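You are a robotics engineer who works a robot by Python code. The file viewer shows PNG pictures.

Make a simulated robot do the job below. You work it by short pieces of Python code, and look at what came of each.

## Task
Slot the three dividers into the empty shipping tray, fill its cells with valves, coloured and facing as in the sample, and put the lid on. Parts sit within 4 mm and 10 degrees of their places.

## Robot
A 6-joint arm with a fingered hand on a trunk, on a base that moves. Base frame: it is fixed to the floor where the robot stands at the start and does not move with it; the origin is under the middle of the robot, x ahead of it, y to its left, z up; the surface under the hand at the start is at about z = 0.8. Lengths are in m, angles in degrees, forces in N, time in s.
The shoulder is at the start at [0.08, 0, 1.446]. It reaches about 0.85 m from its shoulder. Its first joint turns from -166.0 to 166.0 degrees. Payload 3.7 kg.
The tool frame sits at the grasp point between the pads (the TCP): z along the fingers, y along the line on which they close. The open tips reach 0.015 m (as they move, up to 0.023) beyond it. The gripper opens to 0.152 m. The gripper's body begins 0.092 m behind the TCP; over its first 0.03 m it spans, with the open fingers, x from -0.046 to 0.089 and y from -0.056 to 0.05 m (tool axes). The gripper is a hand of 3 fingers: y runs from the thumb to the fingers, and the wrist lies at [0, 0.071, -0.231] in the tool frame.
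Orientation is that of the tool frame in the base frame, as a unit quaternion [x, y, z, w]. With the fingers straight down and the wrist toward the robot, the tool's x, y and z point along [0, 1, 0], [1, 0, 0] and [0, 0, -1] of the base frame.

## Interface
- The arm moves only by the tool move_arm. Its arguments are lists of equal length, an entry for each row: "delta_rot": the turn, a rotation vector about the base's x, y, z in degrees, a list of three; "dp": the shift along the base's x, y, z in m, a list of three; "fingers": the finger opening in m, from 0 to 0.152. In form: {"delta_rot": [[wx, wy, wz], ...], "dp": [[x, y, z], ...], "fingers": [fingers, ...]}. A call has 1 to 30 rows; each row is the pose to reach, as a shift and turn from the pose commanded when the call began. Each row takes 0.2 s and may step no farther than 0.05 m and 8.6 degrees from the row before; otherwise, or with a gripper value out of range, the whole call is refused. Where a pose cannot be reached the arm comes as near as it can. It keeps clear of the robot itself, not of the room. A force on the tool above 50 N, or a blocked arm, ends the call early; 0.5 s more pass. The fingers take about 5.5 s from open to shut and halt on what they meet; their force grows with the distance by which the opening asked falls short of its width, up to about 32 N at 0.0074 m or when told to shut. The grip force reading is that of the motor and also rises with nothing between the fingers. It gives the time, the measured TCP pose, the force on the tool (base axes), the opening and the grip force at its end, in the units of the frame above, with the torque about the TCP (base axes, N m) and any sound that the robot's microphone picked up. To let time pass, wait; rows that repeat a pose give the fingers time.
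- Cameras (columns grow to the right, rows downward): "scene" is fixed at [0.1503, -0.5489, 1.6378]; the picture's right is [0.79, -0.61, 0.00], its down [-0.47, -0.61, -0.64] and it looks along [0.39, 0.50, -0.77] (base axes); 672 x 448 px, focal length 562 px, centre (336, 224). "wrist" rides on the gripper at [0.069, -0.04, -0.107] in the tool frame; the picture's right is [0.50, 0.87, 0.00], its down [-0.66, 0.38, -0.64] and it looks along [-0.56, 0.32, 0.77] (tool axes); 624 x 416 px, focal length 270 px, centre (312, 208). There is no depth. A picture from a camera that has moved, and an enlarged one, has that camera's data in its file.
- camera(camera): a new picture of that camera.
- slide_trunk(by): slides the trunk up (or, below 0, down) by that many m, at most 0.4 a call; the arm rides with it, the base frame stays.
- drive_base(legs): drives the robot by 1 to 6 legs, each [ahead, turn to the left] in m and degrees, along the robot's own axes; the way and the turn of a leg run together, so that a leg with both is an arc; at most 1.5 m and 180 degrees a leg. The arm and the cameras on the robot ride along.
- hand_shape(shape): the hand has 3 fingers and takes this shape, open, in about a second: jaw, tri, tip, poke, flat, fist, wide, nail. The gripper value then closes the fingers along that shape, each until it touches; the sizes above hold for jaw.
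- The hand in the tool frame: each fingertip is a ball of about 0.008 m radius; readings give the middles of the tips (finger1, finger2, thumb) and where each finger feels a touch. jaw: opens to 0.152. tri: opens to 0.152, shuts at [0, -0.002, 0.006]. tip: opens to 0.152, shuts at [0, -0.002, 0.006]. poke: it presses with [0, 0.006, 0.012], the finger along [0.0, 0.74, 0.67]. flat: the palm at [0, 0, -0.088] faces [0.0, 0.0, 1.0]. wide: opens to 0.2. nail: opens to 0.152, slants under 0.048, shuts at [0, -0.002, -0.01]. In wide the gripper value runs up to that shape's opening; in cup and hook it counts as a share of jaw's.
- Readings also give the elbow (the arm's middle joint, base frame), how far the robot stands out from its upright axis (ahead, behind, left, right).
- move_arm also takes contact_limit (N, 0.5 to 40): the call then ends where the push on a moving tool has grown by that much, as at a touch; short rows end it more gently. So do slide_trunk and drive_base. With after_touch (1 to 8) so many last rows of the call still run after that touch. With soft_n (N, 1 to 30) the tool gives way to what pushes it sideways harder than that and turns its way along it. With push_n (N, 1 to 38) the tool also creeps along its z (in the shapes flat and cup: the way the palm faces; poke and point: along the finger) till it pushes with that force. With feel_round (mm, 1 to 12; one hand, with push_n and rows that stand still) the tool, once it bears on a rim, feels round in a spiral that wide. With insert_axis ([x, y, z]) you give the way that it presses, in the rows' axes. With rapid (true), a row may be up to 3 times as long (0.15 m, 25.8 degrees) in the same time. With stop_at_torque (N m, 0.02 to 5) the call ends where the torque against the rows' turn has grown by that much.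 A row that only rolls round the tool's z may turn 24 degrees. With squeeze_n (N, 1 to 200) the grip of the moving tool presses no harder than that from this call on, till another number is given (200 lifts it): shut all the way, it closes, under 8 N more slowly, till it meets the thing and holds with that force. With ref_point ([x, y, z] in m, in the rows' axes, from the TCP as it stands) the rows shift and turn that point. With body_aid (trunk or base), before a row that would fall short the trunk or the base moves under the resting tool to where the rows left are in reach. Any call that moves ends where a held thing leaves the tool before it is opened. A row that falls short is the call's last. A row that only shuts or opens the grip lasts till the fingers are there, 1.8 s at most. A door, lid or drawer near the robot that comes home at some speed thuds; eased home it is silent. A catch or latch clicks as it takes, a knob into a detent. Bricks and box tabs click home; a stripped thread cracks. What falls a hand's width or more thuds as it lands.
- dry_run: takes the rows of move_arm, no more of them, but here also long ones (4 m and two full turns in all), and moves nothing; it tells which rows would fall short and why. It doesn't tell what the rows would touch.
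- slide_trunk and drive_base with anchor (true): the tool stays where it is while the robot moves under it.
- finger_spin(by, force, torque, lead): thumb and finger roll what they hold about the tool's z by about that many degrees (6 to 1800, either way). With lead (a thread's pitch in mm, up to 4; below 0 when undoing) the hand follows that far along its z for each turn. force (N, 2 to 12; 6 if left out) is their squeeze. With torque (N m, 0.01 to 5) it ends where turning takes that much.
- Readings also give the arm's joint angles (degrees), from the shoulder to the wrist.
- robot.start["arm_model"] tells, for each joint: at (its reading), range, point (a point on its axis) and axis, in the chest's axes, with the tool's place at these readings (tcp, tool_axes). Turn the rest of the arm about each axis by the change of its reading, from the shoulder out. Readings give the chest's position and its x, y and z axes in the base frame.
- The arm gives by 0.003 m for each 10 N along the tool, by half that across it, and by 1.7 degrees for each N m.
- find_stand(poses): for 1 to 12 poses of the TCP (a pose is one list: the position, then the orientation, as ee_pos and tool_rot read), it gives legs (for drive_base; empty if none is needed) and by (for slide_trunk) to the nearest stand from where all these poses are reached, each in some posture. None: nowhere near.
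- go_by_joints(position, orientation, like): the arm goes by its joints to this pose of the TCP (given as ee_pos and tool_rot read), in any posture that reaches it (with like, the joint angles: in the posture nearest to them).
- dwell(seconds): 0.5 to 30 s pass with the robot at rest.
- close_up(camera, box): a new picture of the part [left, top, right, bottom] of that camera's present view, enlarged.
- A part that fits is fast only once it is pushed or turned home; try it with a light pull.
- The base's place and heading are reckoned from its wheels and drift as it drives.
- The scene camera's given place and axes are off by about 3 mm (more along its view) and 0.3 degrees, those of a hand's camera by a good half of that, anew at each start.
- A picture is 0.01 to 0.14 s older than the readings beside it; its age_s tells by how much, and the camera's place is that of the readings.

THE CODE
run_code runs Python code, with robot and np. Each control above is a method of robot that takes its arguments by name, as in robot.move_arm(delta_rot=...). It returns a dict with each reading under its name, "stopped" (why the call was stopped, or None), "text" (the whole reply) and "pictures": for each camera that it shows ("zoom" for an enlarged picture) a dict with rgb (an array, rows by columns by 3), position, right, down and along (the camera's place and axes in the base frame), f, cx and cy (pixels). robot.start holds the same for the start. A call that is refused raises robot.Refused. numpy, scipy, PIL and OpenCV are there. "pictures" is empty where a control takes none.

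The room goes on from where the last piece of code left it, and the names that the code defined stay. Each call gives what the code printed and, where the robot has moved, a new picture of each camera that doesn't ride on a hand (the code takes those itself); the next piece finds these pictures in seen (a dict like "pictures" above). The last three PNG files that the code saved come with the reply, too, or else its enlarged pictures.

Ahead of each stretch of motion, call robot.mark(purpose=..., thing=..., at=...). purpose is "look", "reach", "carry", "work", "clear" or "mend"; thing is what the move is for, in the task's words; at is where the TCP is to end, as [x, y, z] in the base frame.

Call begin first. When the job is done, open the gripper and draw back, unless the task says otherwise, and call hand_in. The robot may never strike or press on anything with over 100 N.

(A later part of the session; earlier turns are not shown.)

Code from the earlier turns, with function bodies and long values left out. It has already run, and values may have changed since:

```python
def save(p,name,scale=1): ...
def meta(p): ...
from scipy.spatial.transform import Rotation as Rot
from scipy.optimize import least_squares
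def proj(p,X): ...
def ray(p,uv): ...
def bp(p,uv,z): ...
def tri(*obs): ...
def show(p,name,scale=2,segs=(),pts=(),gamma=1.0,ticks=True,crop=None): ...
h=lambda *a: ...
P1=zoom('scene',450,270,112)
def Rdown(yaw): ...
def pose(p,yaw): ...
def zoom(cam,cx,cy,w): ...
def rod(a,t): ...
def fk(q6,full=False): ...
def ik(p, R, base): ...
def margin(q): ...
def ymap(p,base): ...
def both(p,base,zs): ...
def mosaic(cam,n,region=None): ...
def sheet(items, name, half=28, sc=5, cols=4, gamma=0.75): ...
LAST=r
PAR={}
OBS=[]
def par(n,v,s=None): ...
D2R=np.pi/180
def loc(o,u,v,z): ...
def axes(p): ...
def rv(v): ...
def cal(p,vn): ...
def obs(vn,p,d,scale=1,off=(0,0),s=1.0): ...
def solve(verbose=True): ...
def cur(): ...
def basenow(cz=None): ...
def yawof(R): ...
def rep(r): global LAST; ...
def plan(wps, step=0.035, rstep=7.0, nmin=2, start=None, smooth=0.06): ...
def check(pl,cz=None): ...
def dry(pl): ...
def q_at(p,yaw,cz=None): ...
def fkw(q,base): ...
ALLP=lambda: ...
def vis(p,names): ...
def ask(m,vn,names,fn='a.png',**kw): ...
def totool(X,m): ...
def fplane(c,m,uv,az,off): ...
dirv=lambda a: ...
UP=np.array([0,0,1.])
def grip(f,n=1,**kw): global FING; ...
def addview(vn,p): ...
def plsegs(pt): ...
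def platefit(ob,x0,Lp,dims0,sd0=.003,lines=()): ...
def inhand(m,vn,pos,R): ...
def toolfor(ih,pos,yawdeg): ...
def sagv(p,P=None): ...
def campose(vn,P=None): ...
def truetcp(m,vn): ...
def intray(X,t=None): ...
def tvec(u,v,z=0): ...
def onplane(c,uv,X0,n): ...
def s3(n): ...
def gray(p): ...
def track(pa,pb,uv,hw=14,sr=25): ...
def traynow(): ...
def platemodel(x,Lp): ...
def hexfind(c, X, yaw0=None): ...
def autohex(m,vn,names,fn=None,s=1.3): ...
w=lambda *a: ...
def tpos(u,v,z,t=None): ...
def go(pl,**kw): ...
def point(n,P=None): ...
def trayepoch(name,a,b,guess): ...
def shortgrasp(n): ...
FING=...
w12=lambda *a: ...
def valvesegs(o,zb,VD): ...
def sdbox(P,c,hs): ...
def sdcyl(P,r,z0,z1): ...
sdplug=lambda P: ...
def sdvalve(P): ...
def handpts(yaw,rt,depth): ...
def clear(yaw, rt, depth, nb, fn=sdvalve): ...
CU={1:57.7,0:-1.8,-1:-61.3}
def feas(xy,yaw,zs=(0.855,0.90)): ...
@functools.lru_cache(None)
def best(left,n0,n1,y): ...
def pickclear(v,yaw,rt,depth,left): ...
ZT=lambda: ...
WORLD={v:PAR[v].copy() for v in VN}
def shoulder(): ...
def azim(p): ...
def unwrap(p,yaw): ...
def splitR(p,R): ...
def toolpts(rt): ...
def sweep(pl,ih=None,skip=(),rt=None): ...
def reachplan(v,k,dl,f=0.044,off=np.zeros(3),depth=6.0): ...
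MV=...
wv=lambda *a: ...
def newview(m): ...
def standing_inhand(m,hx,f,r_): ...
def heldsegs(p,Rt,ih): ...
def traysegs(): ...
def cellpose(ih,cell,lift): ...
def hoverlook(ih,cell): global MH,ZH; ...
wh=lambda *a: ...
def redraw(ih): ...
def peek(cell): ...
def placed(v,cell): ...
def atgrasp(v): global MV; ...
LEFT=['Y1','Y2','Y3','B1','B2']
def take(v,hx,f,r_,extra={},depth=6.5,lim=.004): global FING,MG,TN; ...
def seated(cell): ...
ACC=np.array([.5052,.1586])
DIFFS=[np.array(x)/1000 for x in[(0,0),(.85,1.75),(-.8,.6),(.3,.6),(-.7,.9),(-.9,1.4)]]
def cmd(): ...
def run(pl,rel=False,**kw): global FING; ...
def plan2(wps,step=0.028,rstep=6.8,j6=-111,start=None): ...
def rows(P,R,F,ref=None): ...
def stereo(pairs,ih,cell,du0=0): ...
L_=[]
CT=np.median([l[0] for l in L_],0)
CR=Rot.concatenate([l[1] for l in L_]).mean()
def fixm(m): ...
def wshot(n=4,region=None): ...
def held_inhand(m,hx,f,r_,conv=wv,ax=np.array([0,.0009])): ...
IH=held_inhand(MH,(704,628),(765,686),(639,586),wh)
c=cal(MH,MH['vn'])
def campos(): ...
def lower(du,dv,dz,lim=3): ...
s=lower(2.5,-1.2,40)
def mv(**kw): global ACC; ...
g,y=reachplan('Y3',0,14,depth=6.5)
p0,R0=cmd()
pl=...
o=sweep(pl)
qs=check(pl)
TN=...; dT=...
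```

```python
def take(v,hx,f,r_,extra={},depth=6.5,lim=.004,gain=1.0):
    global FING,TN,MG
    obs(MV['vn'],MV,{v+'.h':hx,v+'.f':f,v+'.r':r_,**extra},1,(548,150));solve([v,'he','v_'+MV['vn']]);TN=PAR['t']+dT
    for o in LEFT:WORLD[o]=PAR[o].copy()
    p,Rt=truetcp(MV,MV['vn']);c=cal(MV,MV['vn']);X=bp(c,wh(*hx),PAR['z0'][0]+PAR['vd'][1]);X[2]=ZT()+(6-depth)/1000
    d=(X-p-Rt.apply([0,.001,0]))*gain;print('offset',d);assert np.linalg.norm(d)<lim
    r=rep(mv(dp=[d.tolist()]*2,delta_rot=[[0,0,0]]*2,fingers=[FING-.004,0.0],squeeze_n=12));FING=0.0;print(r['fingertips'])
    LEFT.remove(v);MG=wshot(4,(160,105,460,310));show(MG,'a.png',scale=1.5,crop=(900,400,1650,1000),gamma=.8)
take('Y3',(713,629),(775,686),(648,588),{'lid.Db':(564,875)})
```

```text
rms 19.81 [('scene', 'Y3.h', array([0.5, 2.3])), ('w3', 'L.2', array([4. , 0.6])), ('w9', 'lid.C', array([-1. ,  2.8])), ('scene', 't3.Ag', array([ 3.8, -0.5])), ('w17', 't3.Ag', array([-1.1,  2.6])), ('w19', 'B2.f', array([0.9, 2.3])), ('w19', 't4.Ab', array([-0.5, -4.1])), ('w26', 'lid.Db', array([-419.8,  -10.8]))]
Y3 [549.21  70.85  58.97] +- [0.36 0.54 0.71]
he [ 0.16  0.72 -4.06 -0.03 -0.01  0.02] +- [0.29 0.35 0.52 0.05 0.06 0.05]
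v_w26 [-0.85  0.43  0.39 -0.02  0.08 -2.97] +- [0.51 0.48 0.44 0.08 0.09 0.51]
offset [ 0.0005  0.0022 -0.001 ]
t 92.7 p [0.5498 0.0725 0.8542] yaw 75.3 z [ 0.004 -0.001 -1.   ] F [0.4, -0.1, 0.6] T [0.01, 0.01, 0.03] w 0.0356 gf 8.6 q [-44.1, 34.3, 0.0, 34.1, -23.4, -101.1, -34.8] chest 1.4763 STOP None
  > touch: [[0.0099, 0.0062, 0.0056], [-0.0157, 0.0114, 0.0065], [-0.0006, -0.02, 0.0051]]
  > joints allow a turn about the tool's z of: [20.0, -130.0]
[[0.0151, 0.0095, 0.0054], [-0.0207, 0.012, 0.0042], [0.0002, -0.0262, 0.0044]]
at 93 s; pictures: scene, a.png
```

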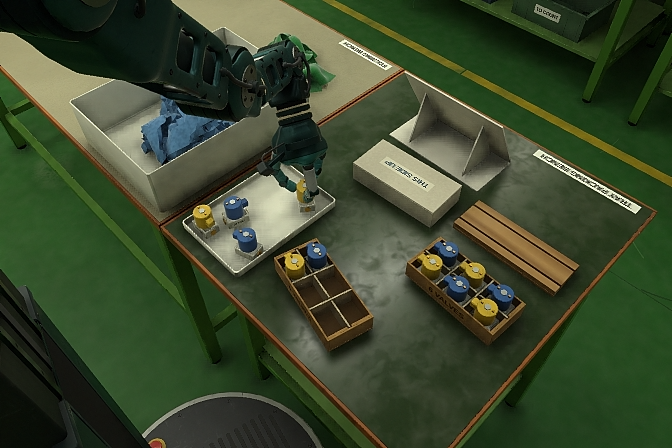

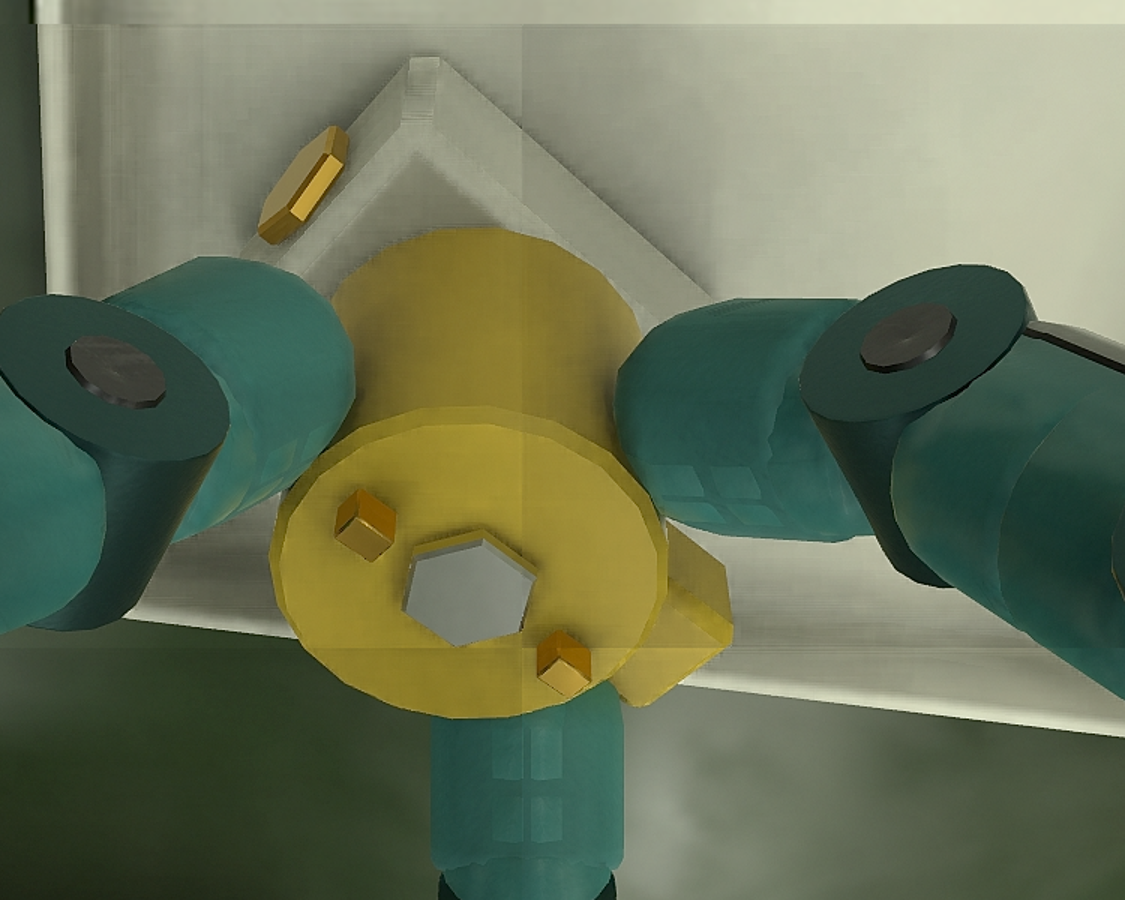

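```python
OBS[:]=[(a,'lid.Ab',c_,d_) if (a,b)==('w26','lid.Db') else (a,b,c_,d_) for a,b,c_,d_ in OBS]
solve(['he','sag','t','lid','Y3','B2','B1','Y1','v_w26']);TN=PAR['t']+dT
for o in LEFT:WORLD[o]=PAR[o].copy()
c=cal(MV,MV['vn']);X=bp(c,wh(679,277),ZT()-.0505);KC=(X-[*bp(c,wh(713,629),ZT()+.0019)[:2],ZT()])@rv([0,0,PAR['Y3'][2]]);print('corner',KC)
def full_inhand(m,pts,conv,az,ax=None,sax=.0006):
    c=cal(m,m['vn']) if 'vn' in m else newview(m);p,Rt=truetcp(m,m['vn'])
    if ax is None:ax=2*np.mean(LAST['fingertips'],0)[:2]+[0,.0008]
    M={'h':[0,0,.0019],'f':[.011,0,.0039],'r':[-.011,0,.0039],'k':KC}
    mk=lambda x:Rot.from_rotvec([x[3],x[4],0])*Rot.from_matrix(np.array([dirv(x[5]/D2R),np.cross([0,0,-1],dirv(x[5]/D2R)),[0,0,-1]]).T)
    def res(x):
        R=mk(x);o=[(proj(c,p+Rt.apply(x[:3]+R.apply(M[k])))-conv(*uv))/1.0 for k,uv in pts.items()]
        return np.concatenate(o+[((x[:3]+R.apply([0,0,-.007]))[:2]-ax)/sax,x[3:5]/(4*D2R)])
    s=least_squares(res,[0,0,0,0,0,az*D2R],x_scale=.001);x=s.x;print('in tool',x[:3],'tilt',(x[3:5]/D2R).round(1),'az',round(x[5]/D2R,1),'res',s.fun.round(1));return x[:3],mk(x)
r_=robot.camera(camera='wrist');print({k:r_.get(k) for k in('fingertips','gripper_force','grip_width')})
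IH=full_inhand(MG,{'h':(469,593),'f':(565,679),'r':(365,538),'k':(425,57)},wv,104)
```

```text
rms 0.65 [('scene', 't.Ag', array([2.3, 0.2])), ('w3', 'L.2', array([4. , 0.7])), ('w9', 'lid.C', array([-1.,  3.])), ('scene', 't3.Ag', array([ 3.8, -0.4])), ('w17', 't3.Ag', array([-1.2,  2.6])), ('w19', 'B2.f', array([0.6, 2.4])), ('w19', 't4.Ab', array([-0.5, -4. ]))]
he [-0.84  0.81 -3.92 -0.08  0.1  -0.02] +- [0.26 0.34 0.52 0.05 0.06 0.05]
sag [ 0.46  2.31 -0.25 -1.15] +- [1.54 1.91 2.09 2.1 ]
t [ 444.94 -121.58   82.88] +- [0.28 0.3  0.07]
lid [734.96 -18.54  99.6 ] +- [0.54 0.34 0.1 ]
Y3 [549.01  72.79  61.36] +- [0.32 0.46 0.51]
B2 [399.75  38.45 112.27] +- [0.36 0.46 0.5 ]
B1 [420.88 119.25  -7.52] +- [0.39 0.6  1.42]
Y1 [365.03 135.42 -83.7 ] +- [0.45 0.65 1.1 ]
v_w26 [ 0.13 -0.66 -0.13 -0.04 -0.01 -0.02] +- [0.4  0.44 0.4  0.08 0.07 0.08]
corner [-0.021   0.0149 -0.0505]
{'fingertips': None, 'gripper_force': None, 'grip_width': None}
in tool [-0.0037 -0.0023 -0.0028] tilt [0.  0.7] az 102.7 res [ 0.2  1.3 -0.1 -0.6 -0.1 -0.6 -0.  -0.  -0.   0.1  0.   0.2]
at 93 s; pictures: none, as the robot has not moved
```

```python
g,Rg=cellpose(IH,(0,1),40.5);p0,R0=cmd();yg=unwrap(g,yawof(Rg));print(g,yg)
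pl=plan2([(p0+UP*.02,None,None),(p0+[0,-.02,.046],yawof(R0)+4,None),(g+[.055,.022,.012],Rg,None),(g+UP*.007,None,None),(g,None,None)],step=.024,j6=-113);o=sweep(pl,IH,skip=['Y3']);qs=check(pl)
if min([v[0] for v in o.values()]+[9])>3 and qs[:,4].min()>-114:
    robot.mark(purpose='carry',thing='yellow valve',at=(g-UP*.04).tolist());go(pl);hoverlook(IH,(0,1));print('off command',cur()[0]-cmd()[0],LAST['fingertips'])
```

```text
[ 0.4638 -0.1241  0.8937] 95.59297621626837
lean max 8.0
clearances mm (row): {('held', 'B3'): (7.6, 11.2), ('held', 'tray'): (6.5, 13.9)}
rows 14 min [ -44.   -7.   39.  -40. -113.  -84.] max [ -25.   33.  104.  -24. -102.  -36.] maxstep [ 3.  8. 18.  3.  5.  7.] end [ -25.   -7.  103.  -40. -102.  -83.]
rows 14 min [ -44.   -7.   39.  -40. -113.  -84.] max [ -25.   33.  104.  -24. -102.  -36.] maxstep [ 3.  8. 18.  3.  5.  7.] end [ -25.   -7.  103.  -40. -102.  -83.]
t 96.0 p [ 0.4641 -0.1251  0.8953] yaw 95.8 z [ 0.004  0.002 -1.   ] F [-0.9, 0.4, -1.4] T [-0.01, 0.01, -0.01] w 0.0348 gf 11.8 q [-24.5, -6.9, 0.0, 103.0, -39.9, -102.7, -83.8] chest 1.4768 STOP None
  > touch: [[0.0104, 0.0063, 0.0049], [-0.0157, 0.0105, 0.0064], [-0.0002, -0.0203, 0.0043]]
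  > joints allow a turn about the tool's z of: [20.0, -80.0]
top [-3.66 20.84 59.99] bottom [-3.61 20.43  7.49] want -1.8 20.75
off command [ 0.0003 -0.0009  0.    ] [[0.0151, 0.0095, 0.0054], [-0.0207, 0.012, 0.0042], [-0.0002, -0.0258, 0.0048]]
at 96 s; pictures: scene, a.png, b.png
```

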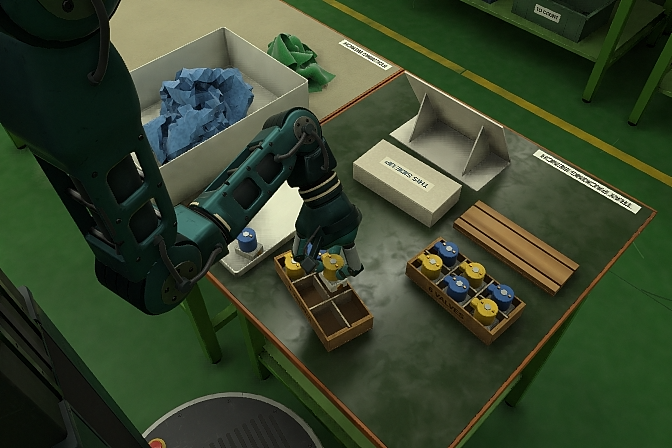

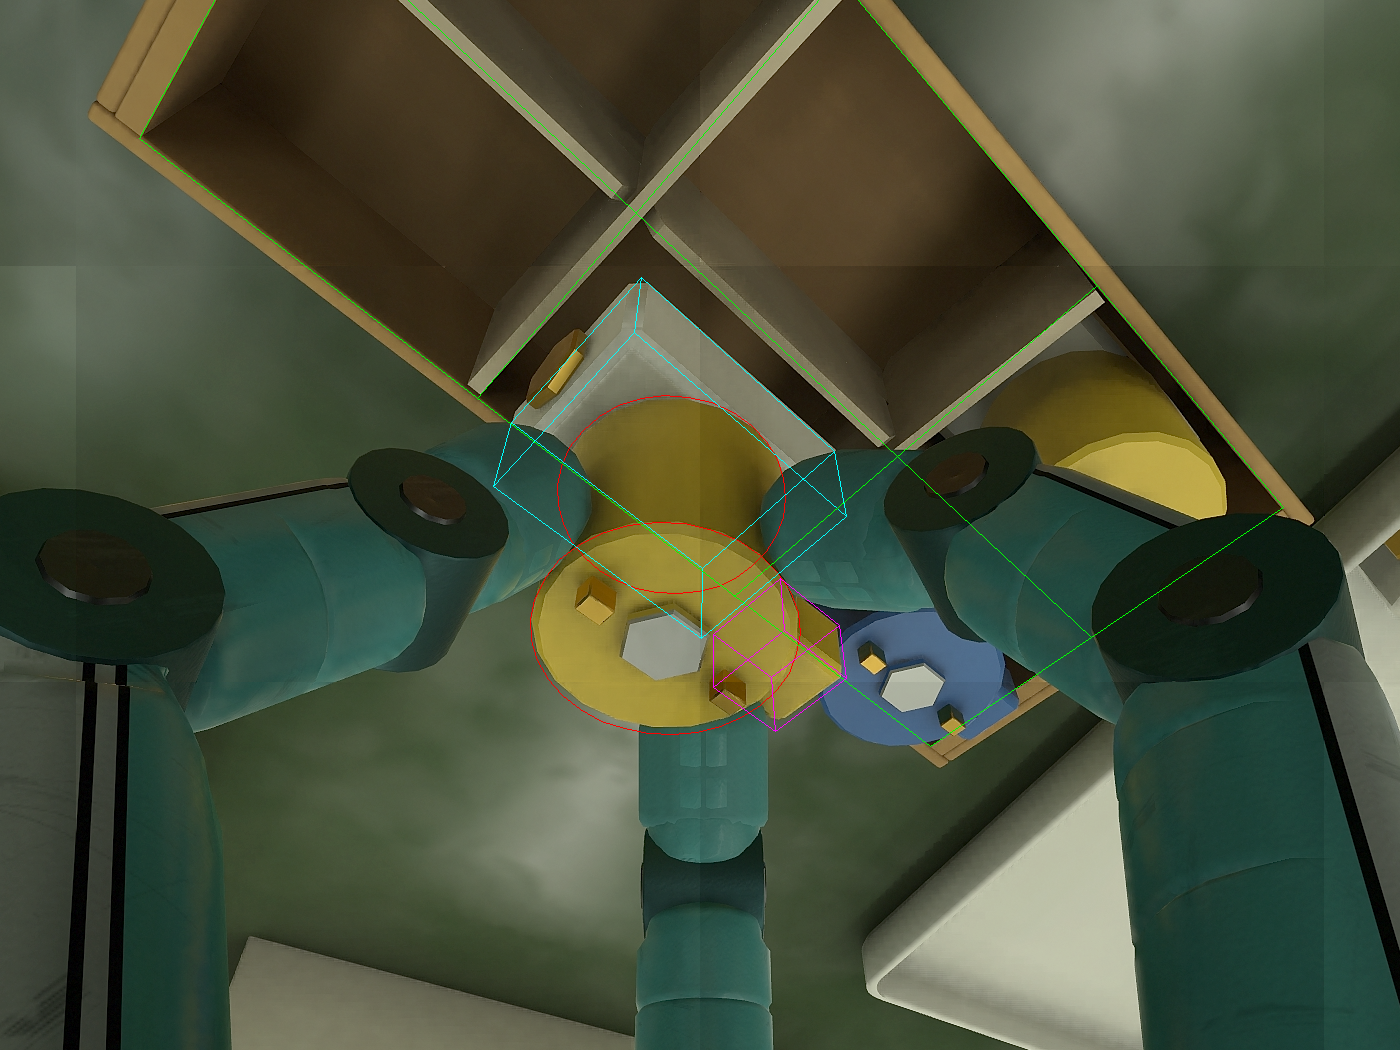

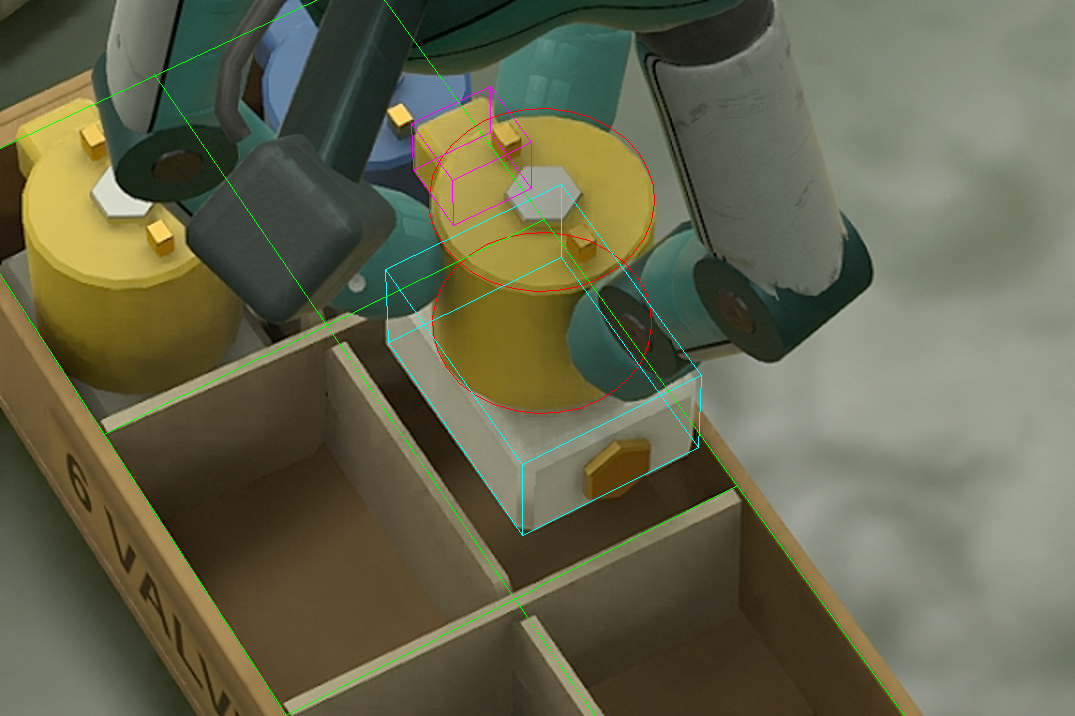

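```python
s=lower(0.7,0,42.3)
if s>39.5:
    robot.mark(purpose='clear',thing='yellow valve',at=(cur()[0]+UP*.03).tolist());grip(0.046)
peek((0,1))
```

```text
t 98.7 p [ 0.4645 -0.1239  0.8548] yaw 95.8 z [ 0.004  0.002 -1.   ] F [-0.4, -0.1, 0.0] T [-0.04, 0.02, 0.02] w 0.0349 gf 12.4 q [-24.7, -6.2, 0.0, 93.4, -38.9, -95.9, -77.9] chest 1.4768 STOP stopped in row 11: the force on the tool changed by as much as was asked; the commanded pose now lies on the row's line, as far along as the tool got
  > touch: [[0.0105, 0.0063, 0.0047], [-0.017, 0.0107, 0.0043], [0.0003, -0.0191, 0.0052]]
  > joints allow a turn about the tool's z of: [40.0, -80.0]
  > stopped in row 11: the force on the tool changed by as much as was asked; the commanded pose now lies on the row's line, as far along as the tool got
moved [  1.41   0.95 -40.17]
t 100.0 p [ 0.4637 -0.122   0.8542] yaw 95.8 z [ 0.004  0.002 -1.   ] F [-0.4, -0.7, 0.2] T [-0.04, 0.0, -0.02] w 0.0448 gf 0.1 q [-24.8, -6.2, 0.0, 93.4, -38.9, -96.0, -77.8] chest 1.4757 STOP None
  > mean force: [-0.29, 0.01, -0.28]
  > joints allow a turn about the tool's z of: [40.0, -80.0]
tips [[0.0258, 0.0149, 0.0067], [-0.0269, 0.0147, 0.0058], [-0.0002, -0.0307, 0.0052]]
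at 100 s; pictures: scene, a.png, b.png
```

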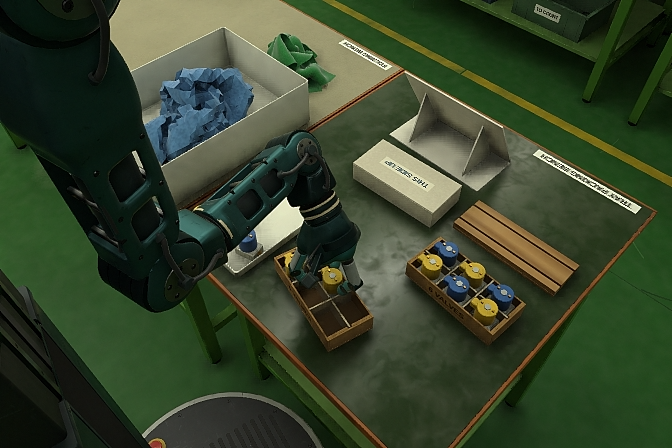

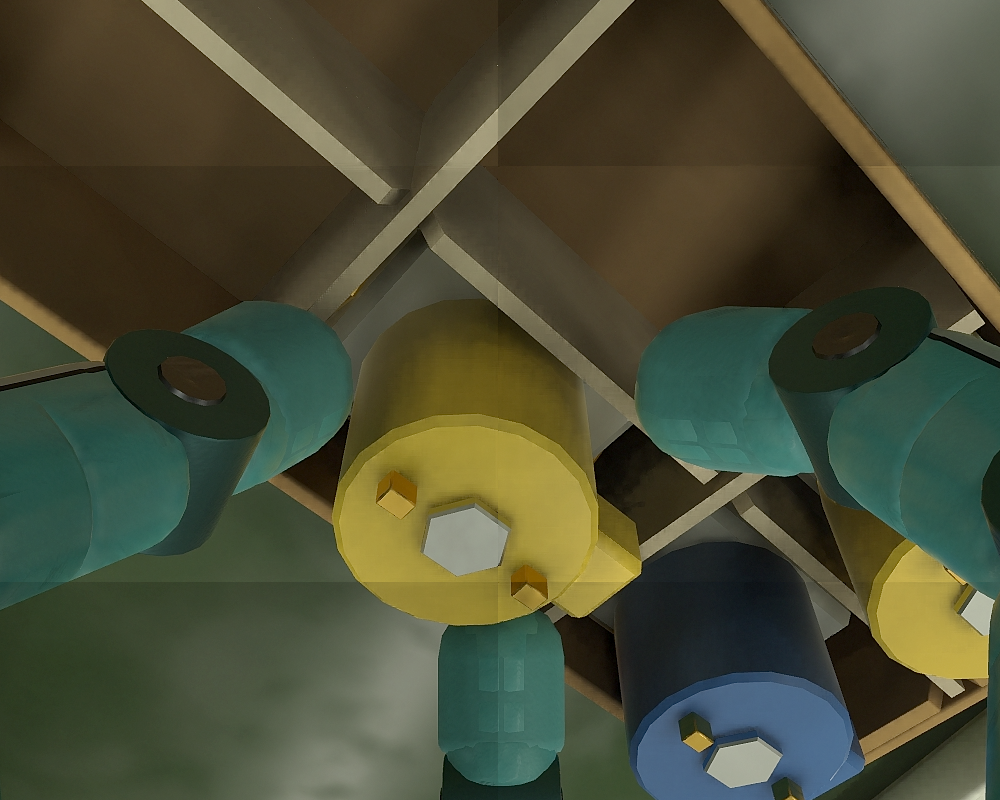

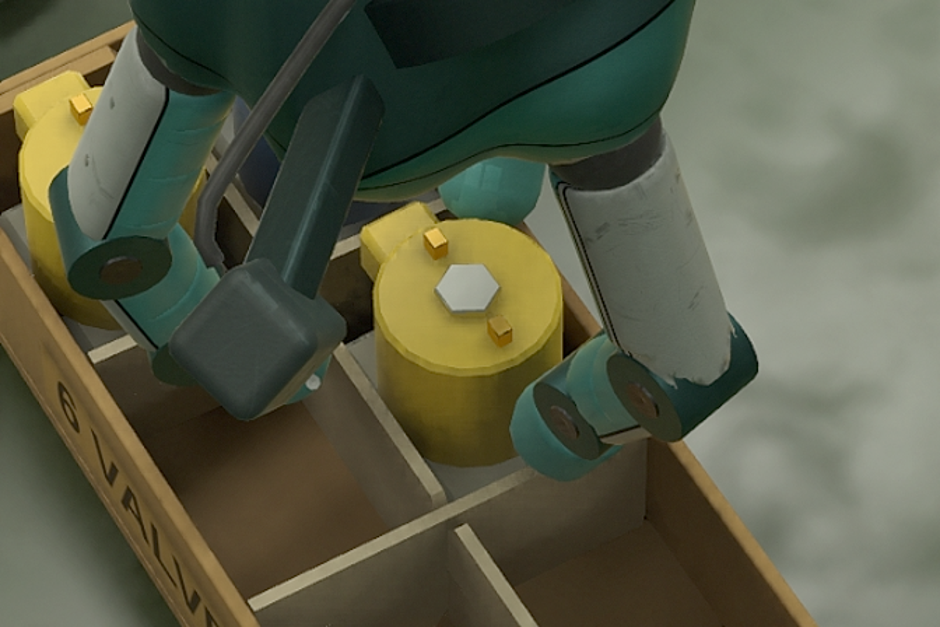

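```python
LAST['ee_pos']=(.7*campos()+.3*cur()[0]).tolist()
placed('Y3',(0,1));WORLD['Y3'][:2]=tpos(-2.5,20.75,0)[:2]
g,y=reachplan('B2',0,13.5,depth=6.5);print(g,y);p0,R0=cmd();cen=R0.apply([-.002,-.0015,0])
pl=plan2([(p0+cen+UP*.026,None,None),(p0+[-.012,.025,.041],yawof(R0)+5,None),(g+UP*.03,y,0.044),(g,None,None)],step=.024,j6=-113);o=sweep(pl);qs=check(pl)
if min([v[0] for k,v in o.items() if v[1]>2.5]+[9])>1.5 and qs[:,4].min()>-114:
    robot.mark(purpose='reach',thing='blue valve',at=g.tolist());go(pl);atgrasp('B2')
    dT,TC1,TC2=traynow();TN=PAR['t']+dT;show(zoom('scene',322,295,170),'b.png',gamma=.7,scale=1.5);print(seated((1,1)),seated((1,-1)),seated((0,1)))
```

```text
[0.3997 0.0386 0.8553] 125.76905035175281
lean max 0.0
clearances mm (row): {('hand', 'Y2'): (18.9, 0.0), ('hand', 'Y3'): (2.9, 0.0), ('hand', 'B3'): (12.1, 0.0), ('hand', 'tray'): (2.8, 0.0), ('hand', 'B2'): (4.8, 11.2), ('hand', 'B1'): (11.8, 11.9)}
rows 12 min [ -63.   -8.   91.  -40. -108.  -83.] max [-24.  -3. 105. -38. -97. -71.] maxstep [6. 1. 4. 1. 3. 2.] end [ -63.   -3.   91.  -38. -102.  -71.]
rows 12 min [ -63.   -8.   91.  -40. -108.  -83.] max [-24.  -3. 105. -38. -97. -71.] maxstep [6. 1. 4. 1. 3. 2.] end [ -63.   -3.   91.  -38. -102.  -71.]
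t 102.9 p [0.4    0.0387 0.8531] yaw 125.6 z [-0.002 -0.001 -1.   ] F [-0.3, 0.4, 0.4] T [0.0, 0.01, -0.02] w 0.0437 gf 0.1 q [-63.6, -3.1, 0.0, 90.0, -37.3, -101.7, -70.8] chest 1.4757 STOP None
  > joints allow a turn about the tool's z of: [30.0, -90.0]
[[0.0258, 0.0149, 0.0067], [-0.0269, 0.0147, 0.0058], [-0.0003, -0.0301, 0.0067]]
A [ 2.45 -0.06] 0.99; B [ 2.42 -0.06] 0.98; D [ 2.49 -0.1 ] 0.99; Db [ 2.61 -0.03] 0.92; Cb [ 2.52 -0.06] 0.9; 
tray shift [ 2.49 -0.06] 0.02
(array([-0.85,  2.48,  0.  ]), 77) (array([-1.17,  0.02,  0.  ]), 79) (array([-0.76, -0.86,  0.  ]), 79)
at 103 s; pictures: scene, a.png, b.png
```

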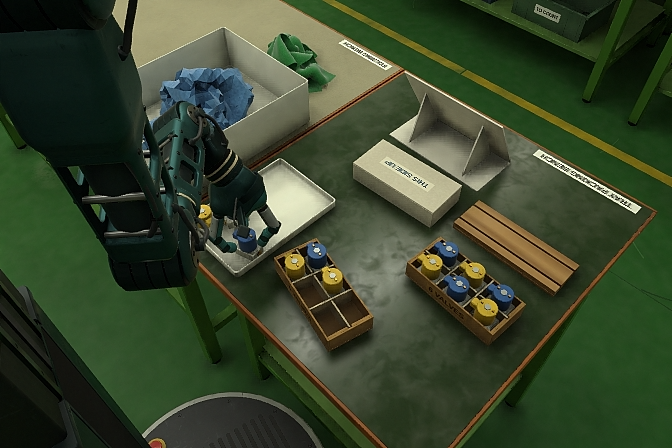

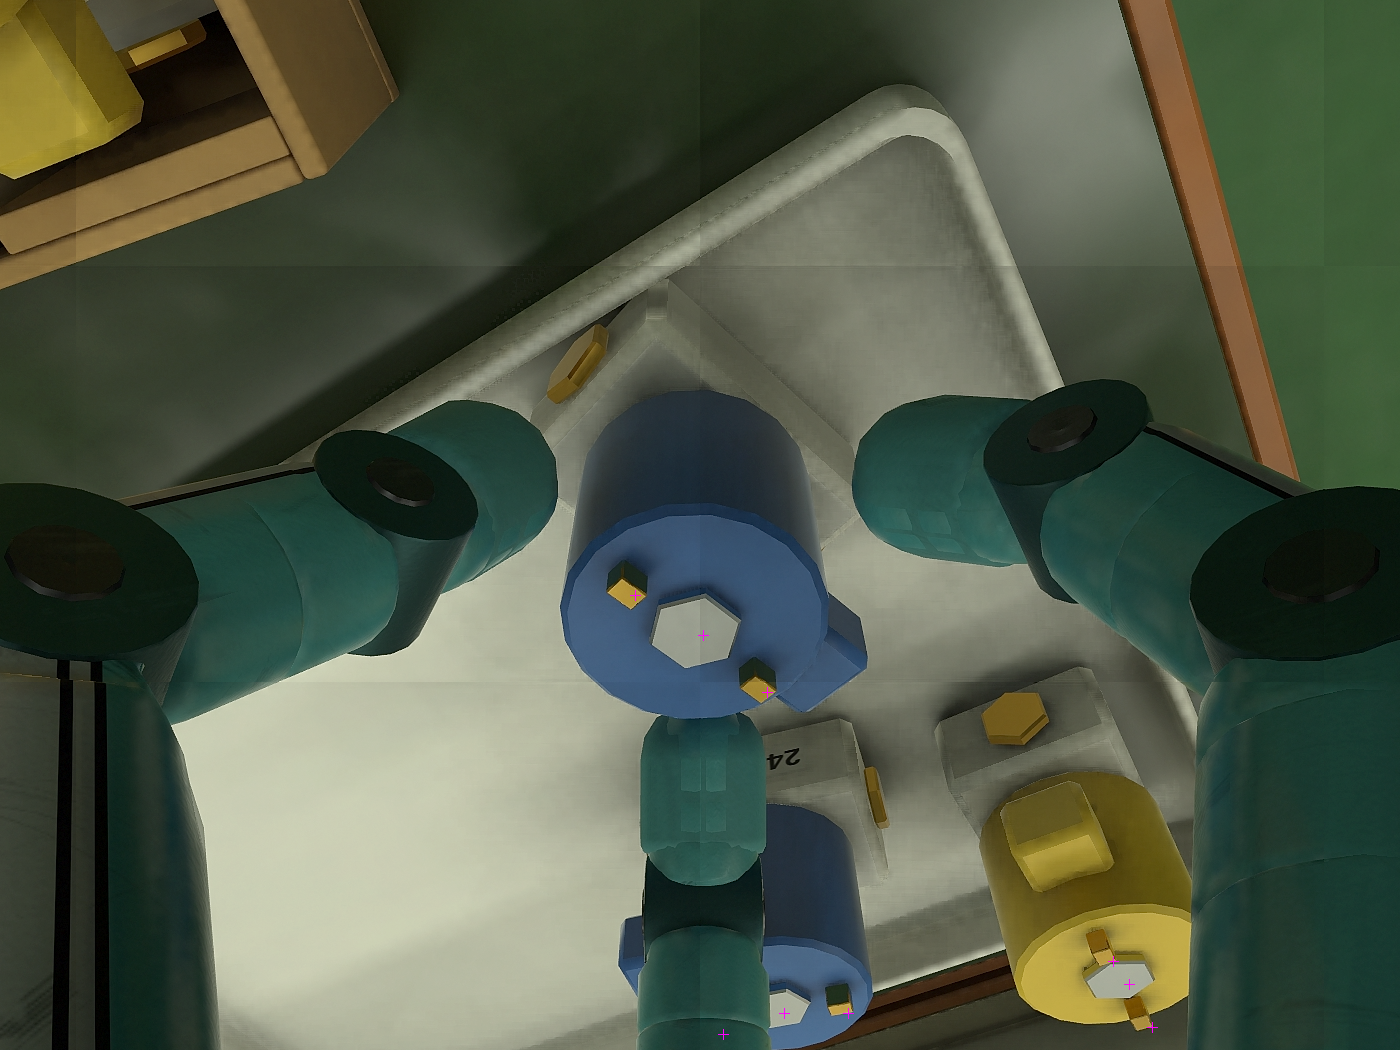

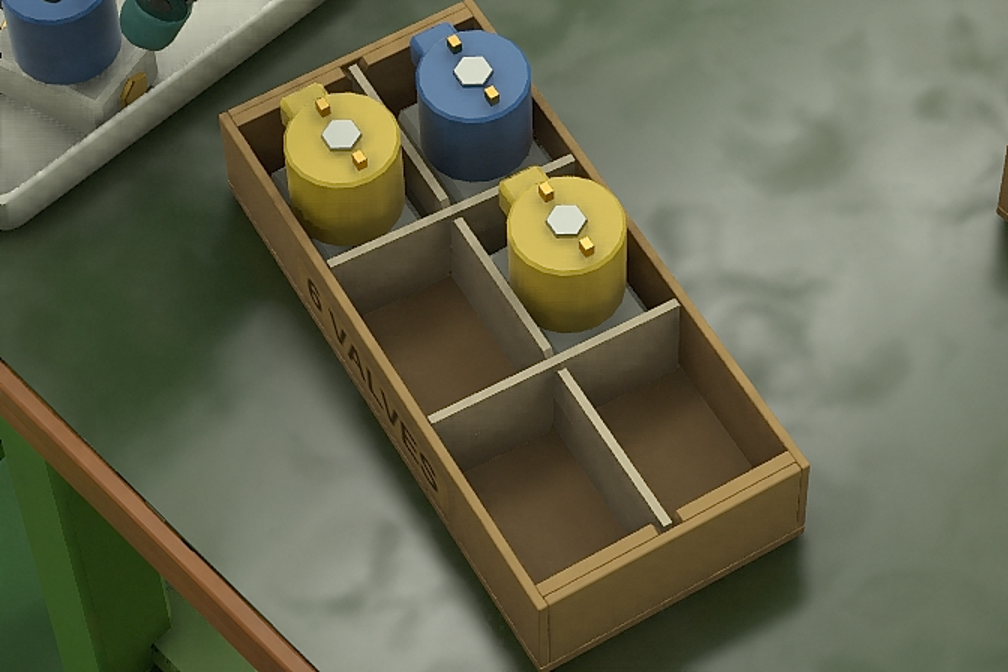

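```python
take('B2',(695,633),(758,690),(627,595),{'Y1.h':(1120,980),'Y1.f':(1103,957),'Y1.r':(1141,1024),'B1.r':(840,1008)},gain=.85)
```

```text
rms 0.65 [('scene', 't.Ag', array([2.3, 0.2])), ('w3', 'L.2', array([3.9, 0.7])), ('w9', 'lid.C', array([-1.,  3.])), ('scene', 't3.Ag', array([ 3.7, -0.4])), ('w17', 't3.Ag', array([-1.2,  2.6])), ('w19', 'B2.f', array([0.5, 2.3])), ('w19', 't4.Ab', array([-0.5, -4. ]))]
B2 [399.97  38.38 112.48] +- [0.32 0.41 0.38]
he [-0.71  0.76 -4.14 -0.09  0.1  -0.02] +- [0.23 0.33 0.51 0.05 0.06 0.05]
v_w29 [-0.59  0.02  0.55  0.06  0.02  0.05] +- [0.37 0.34 0.38 0.08 0.08 0.07]
offset [ 0.0005 -0.0004  0.0016]
t 104.2 p [0.401  0.0383 0.856 ] yaw 125.6 z [-0.002 -0.001 -1.   ] F [-0.5, -0.6, 0.6] T [0.03, 0.02, 0.01] w 0.0298 gf 12.1 q [-63.4, -3.2, 0.0, 90.6, -37.4, -101.9, -71.2] chest 1.4757 STOP None
  > touch: [[0.0135, 0.0084, 0.0067], [-0.0149, 0.0097, 0.0052], [-0.0001, -0.0161, 0.0066]]
  > joints allow a turn about the tool's z of: [30.0, -90.0]
[[0.0196, 0.011, 0.0061], [-0.0198, 0.012, 0.0064], [-0.0005, -0.0223, 0.0061]]
at 104 s; pictures: scene, a.png
```

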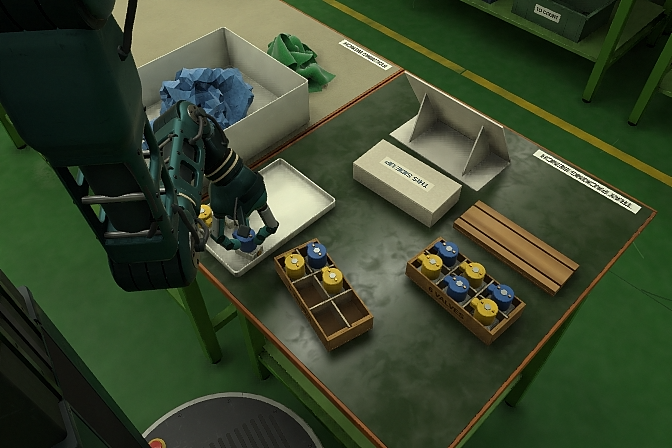

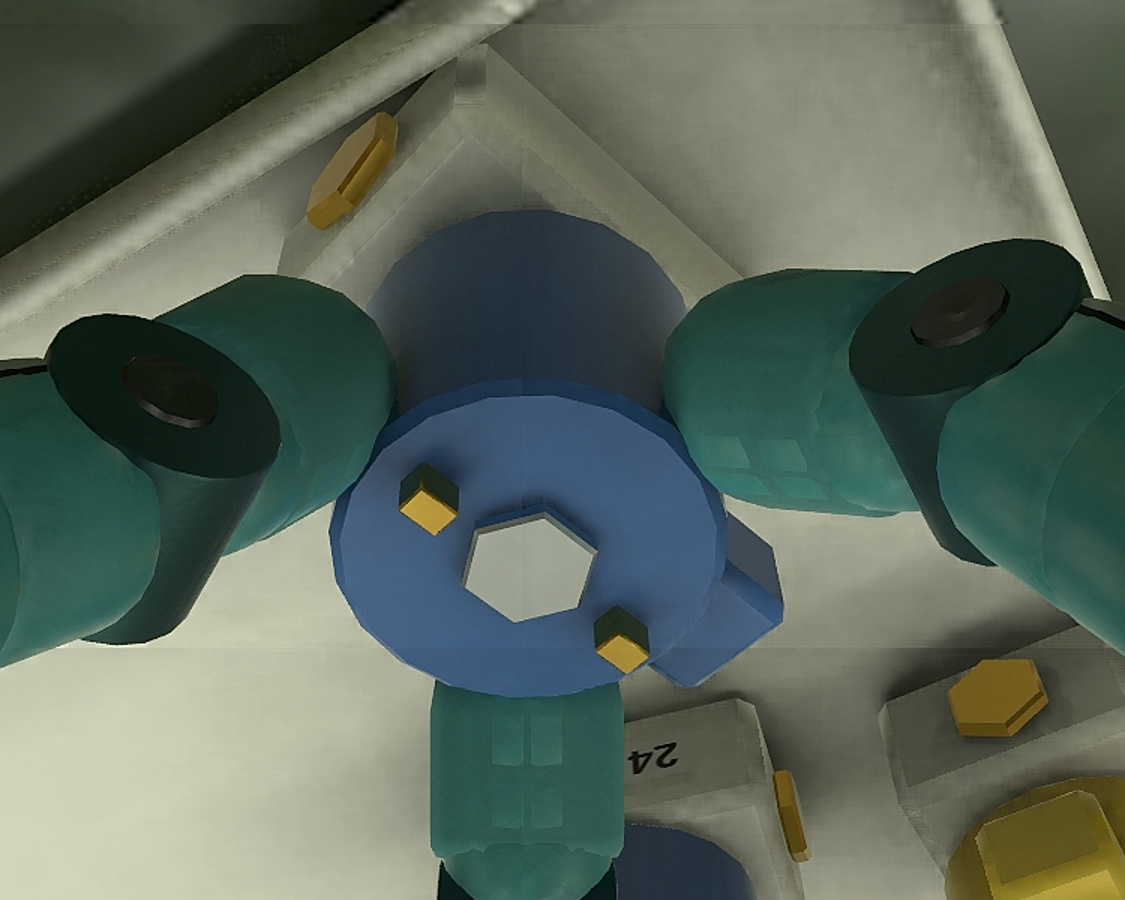

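```python
IH=full_inhand(MG,{'h':(530,569),'f':(623,653),'r':(430,512),'k':(472,45)},wv,103)
WORLD['Y3'][:2]=tpos(-2.56,19.9,0)[:2];WORLD['Y2'][:2]=tpos(56.5,-20.7,0)[:2]
g,Rg=cellpose(IH,(0,-1),40.5);g=g+tvec(.8,0);p0,R0=cmd();yg=unwrap(g,yawof(Rg));print(g,yg)
pl=plan2([(p0+UP*.024,None,None),(p0+[-.006,-.022,.048],yawof(R0)-2,None),(g+[-.036,.036,.013],yg+6,None),(g+UP*.007,Rg,None),(g,None,None)],step=.022,j6=-113);o=sweep(pl,IH,skip=['B2']);qs=check(pl)
if min([v[0] for v in o.values()]+[9])>3 and qs[:,4].min()>-114:
    robot.mark(purpose='carry',thing='blue valve',at=(g-UP*.04).tolist());go(pl);hoverlook(IH,(0,-1));print('off command',cur()[0]-cmd()[0],LAST['fingertips'])
```

```text
in tool [-0.0004  0.0018 -0.0005] tilt [ 0.3 -0.1] az 102.8 res [-0.1  0.6  0.1 -0.2 -0.  -0.4 -0.1 -0.1  0.2  0.8  0.1 -0. ]
[ 0.4268 -0.122   0.8961] 95.71711960040534
lean max 0.0
clearances mm (row): {('hand', 'B1'): (17.3, 0.0), ('held', 'tray'): (6.6, 12.9), ('held', 'Y2'): (4.6, 9.9), ('held', 'Y3'): (7.7, 12.9)}
rows 13 min [ -63.  -16.   93.  -40. -112.  -82.] max [ -28.   -4.  114.  -38. -103.  -72.] maxstep [6. 2. 5. 1. 3. 3.] end [ -28.  -12.  108.  -39. -105.  -81.]
rows 13 min [ -63.  -16.   93.  -40. -112.  -82.] max [ -28.   -4.  114.  -38. -103.  -72.] maxstep [6. 2. 5. 1. 3. 3.] end [ -28.  -12.  108.  -39. -105.  -81.]
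t 107.3 p [ 0.4276 -0.1231  0.8968] yaw 95.7 z [ 0.004  0.008 -1.   ] F [0.9, 0.1, -1.8] T [0.02, -0.02, 0.01] w 0.0298 gf 11.9 q [-27.7, -12.6, 0.0, 108.5, -39.3, -104.7, -81.2] chest 1.4757 STOP None
  > touch: [[0.0144, 0.0087, 0.0062], [-0.0158, 0.0104, 0.0063], [0.0, -0.016, 0.0061]]
  > joints allow a turn about the tool's z of: [10.0, -40.0]
top [ -3.13 -19.68  58.9 ] bottom [ -2.92 -19.47   6.4 ] want -1.8 -20.75
off command [ 0.0006 -0.001   0.    ] [[0.0196, 0.011, 0.0061], [-0.0198, 0.012, 0.0064], [-0.0005, -0.0223, 0.0061]]
at 107 s; pictures: scene, a.png, b.png
```

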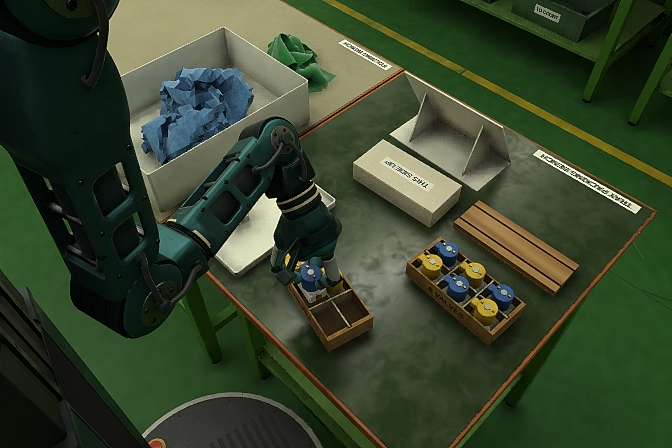

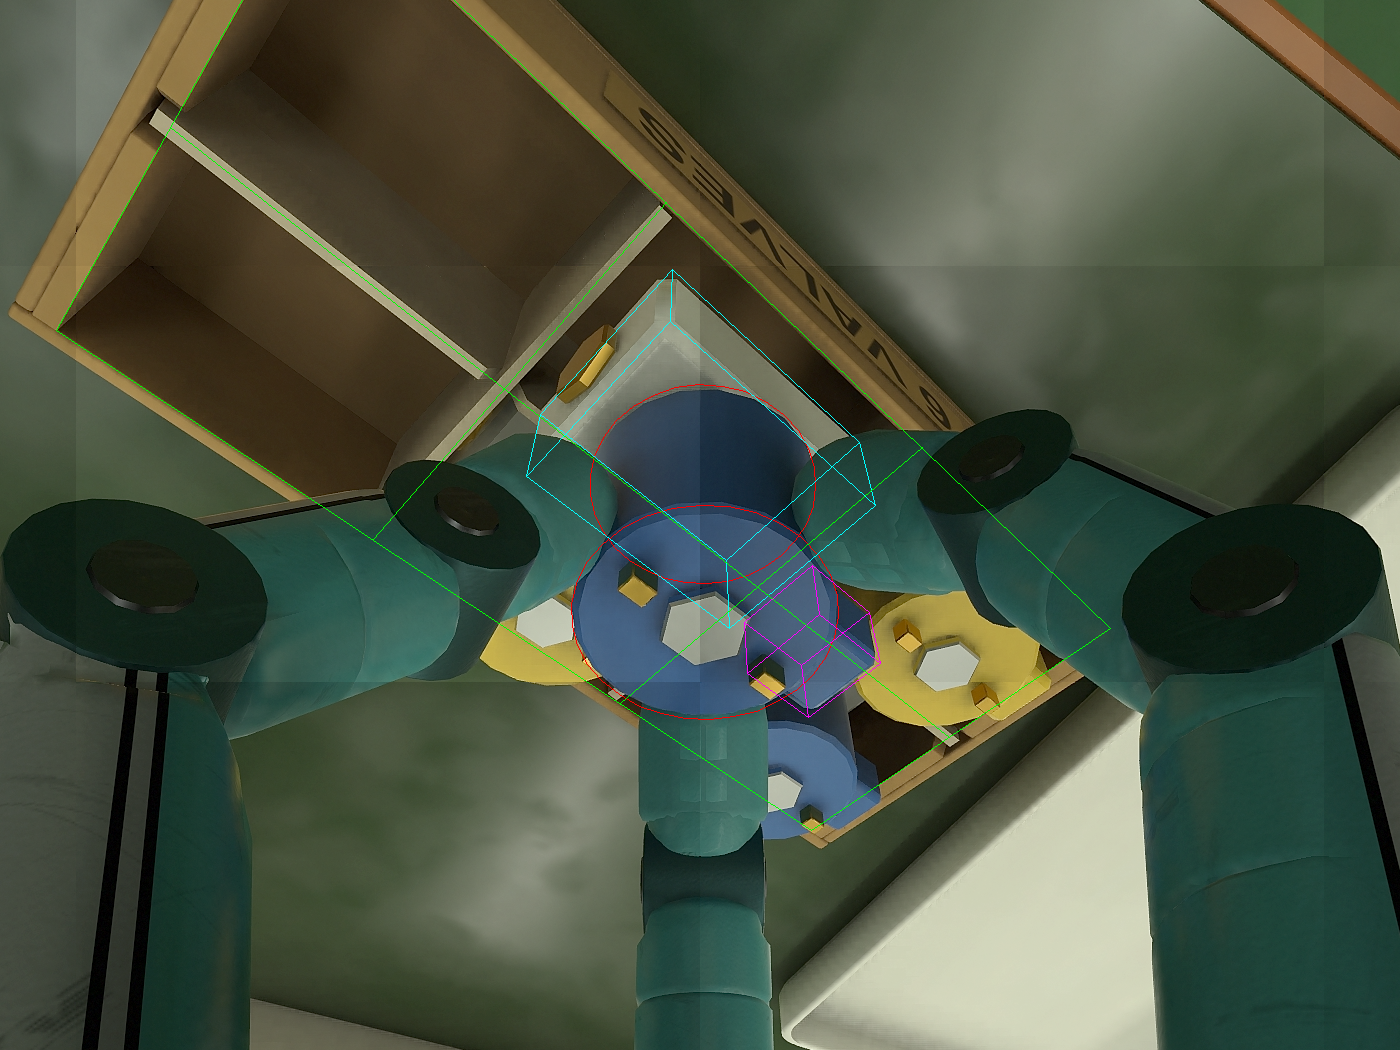

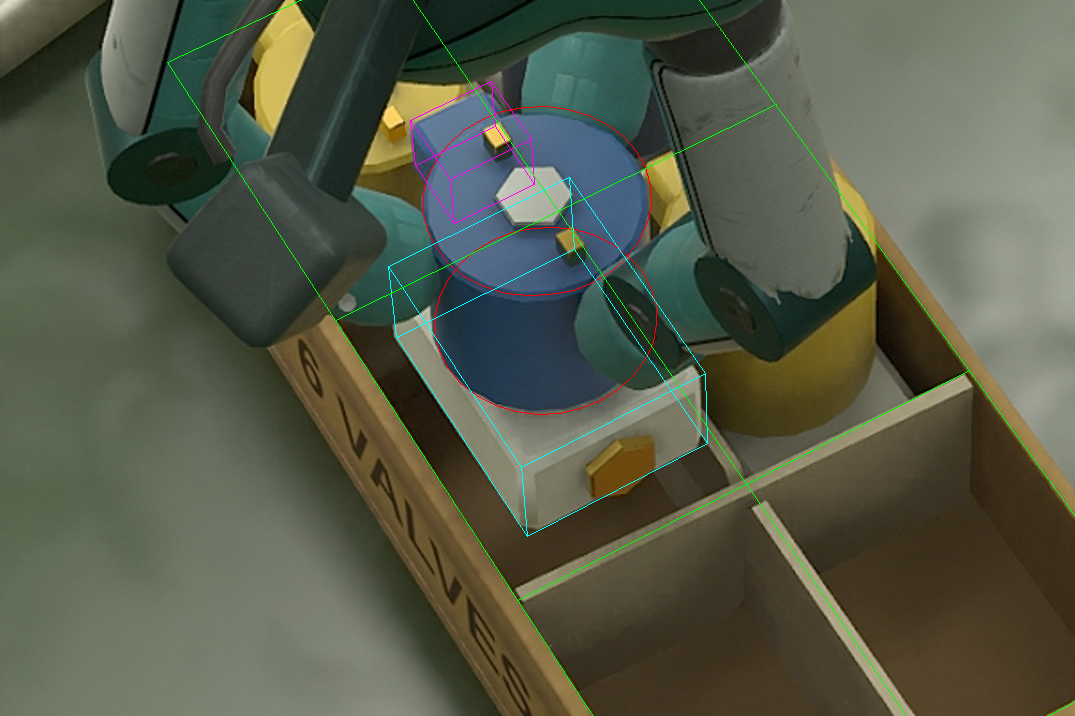

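```python
s=lower(1.7,-0.9,41.2)
if s>38.5:
    robot.mark(purpose='clear',thing='blue valve',at=(cur()[0]+UP*.03).tolist());grip(0.039)
peek((0,-1))
LAST['ee_pos']=(.7*campos()+.3*cur()[0]).tolist();placed('B2',(0,-1))
for dl in(-13,-10,-7,-4,0,4):
    print(dl,[round(pickclear('B1',PAR['B1'][2]/D2R+dl,rt,6,['Y1']),1) for rt in(26,27,28,29,30)],feas(PAR['B1'][:2],PAR['B1'][2]/D2R+dl,(.856,)),feas(tpos(CU[-1],20.75,0)[:2],83+dl,(.897,)))
```

```text
t 109.8 p [ 0.4269 -0.12    0.8554] yaw 95.8 z [ 0.004  0.006 -1.   ] F [0.3, -0.2, -0.3] T [-0.01, -0.01, -0.01] w 0.0301 gf 11.7 q [-28.4, -11.8, 0.0, 98.9, -38.1, -98.1, -75.0] chest 1.4757 STOP None
  > touch: [[0.014, 0.0084, 0.0059], [-0.0152, 0.0106, 0.0056], [0.0006, -0.0156, 0.0066]]
  > joints allow a turn about the tool's z of: [30.0, -50.0]
moved [  3.28  -1.14 -40.95]
t 111.2 p [ 0.4266 -0.1182  0.8549] yaw 95.8 z [ 0.004  0.006 -1.   ] F [0.1, -0.1, 1.3] T [0.0, -0.02, 0.0] w 0.0387 gf 0.1 q [-28.4, -11.8, 0.0, 98.9, -38.1, -98.1, -75.0] chest 1.4757 STOP None
  > mean force: [-0.02, -0.06, 0.49]
  > joints allow a turn about the tool's z of: [30.0, -50.0]
tips [[0.0243, 0.0136, 0.0065], [-0.0245, 0.014, 0.0059], [0.0002, -0.0286, 0.0062]]
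-13 [2.1, 1.3, 0.4, -0.5, -1.3] (11.234767913040642, np.float64(-19.806407472490378)) (5.09868941818182, np.float64(70.00000000000003))
-10 [2.0, 1.2, 0.3, -0.6, -1.5] (9.926453471934181, np.float64(-16.806407472490378)) (6.774635255052331, np.float64(73.00000000000003))
-7 [2.0, 1.2, 0.3, -0.6, -1.4] (8.670792458511684, np.float64(-13.806407472490378)) (8.490304183740164, np.float64(76.0))
-4 [2.3, 1.5, 0.6, -0.3, -1.1] (7.468794165134668, np.float64(-10.806407472490378)) (10.244748934094105, np.float64(79.0))
0 [2.8, 2.0, 1.2, 0.4, -0.4] (5.9511998343313195, np.float64(-6.806407472490378)) (12.642640554869715, np.float64(83.0))
4 [3.7, 2.9, 2.2, 1.4, 0.6] (4.532615589995885, np.float64(-2.8064074724903776)) (15.105264801707648, np.float64(87.0))
at 111 s; pictures: scene, a.png, b.png
```

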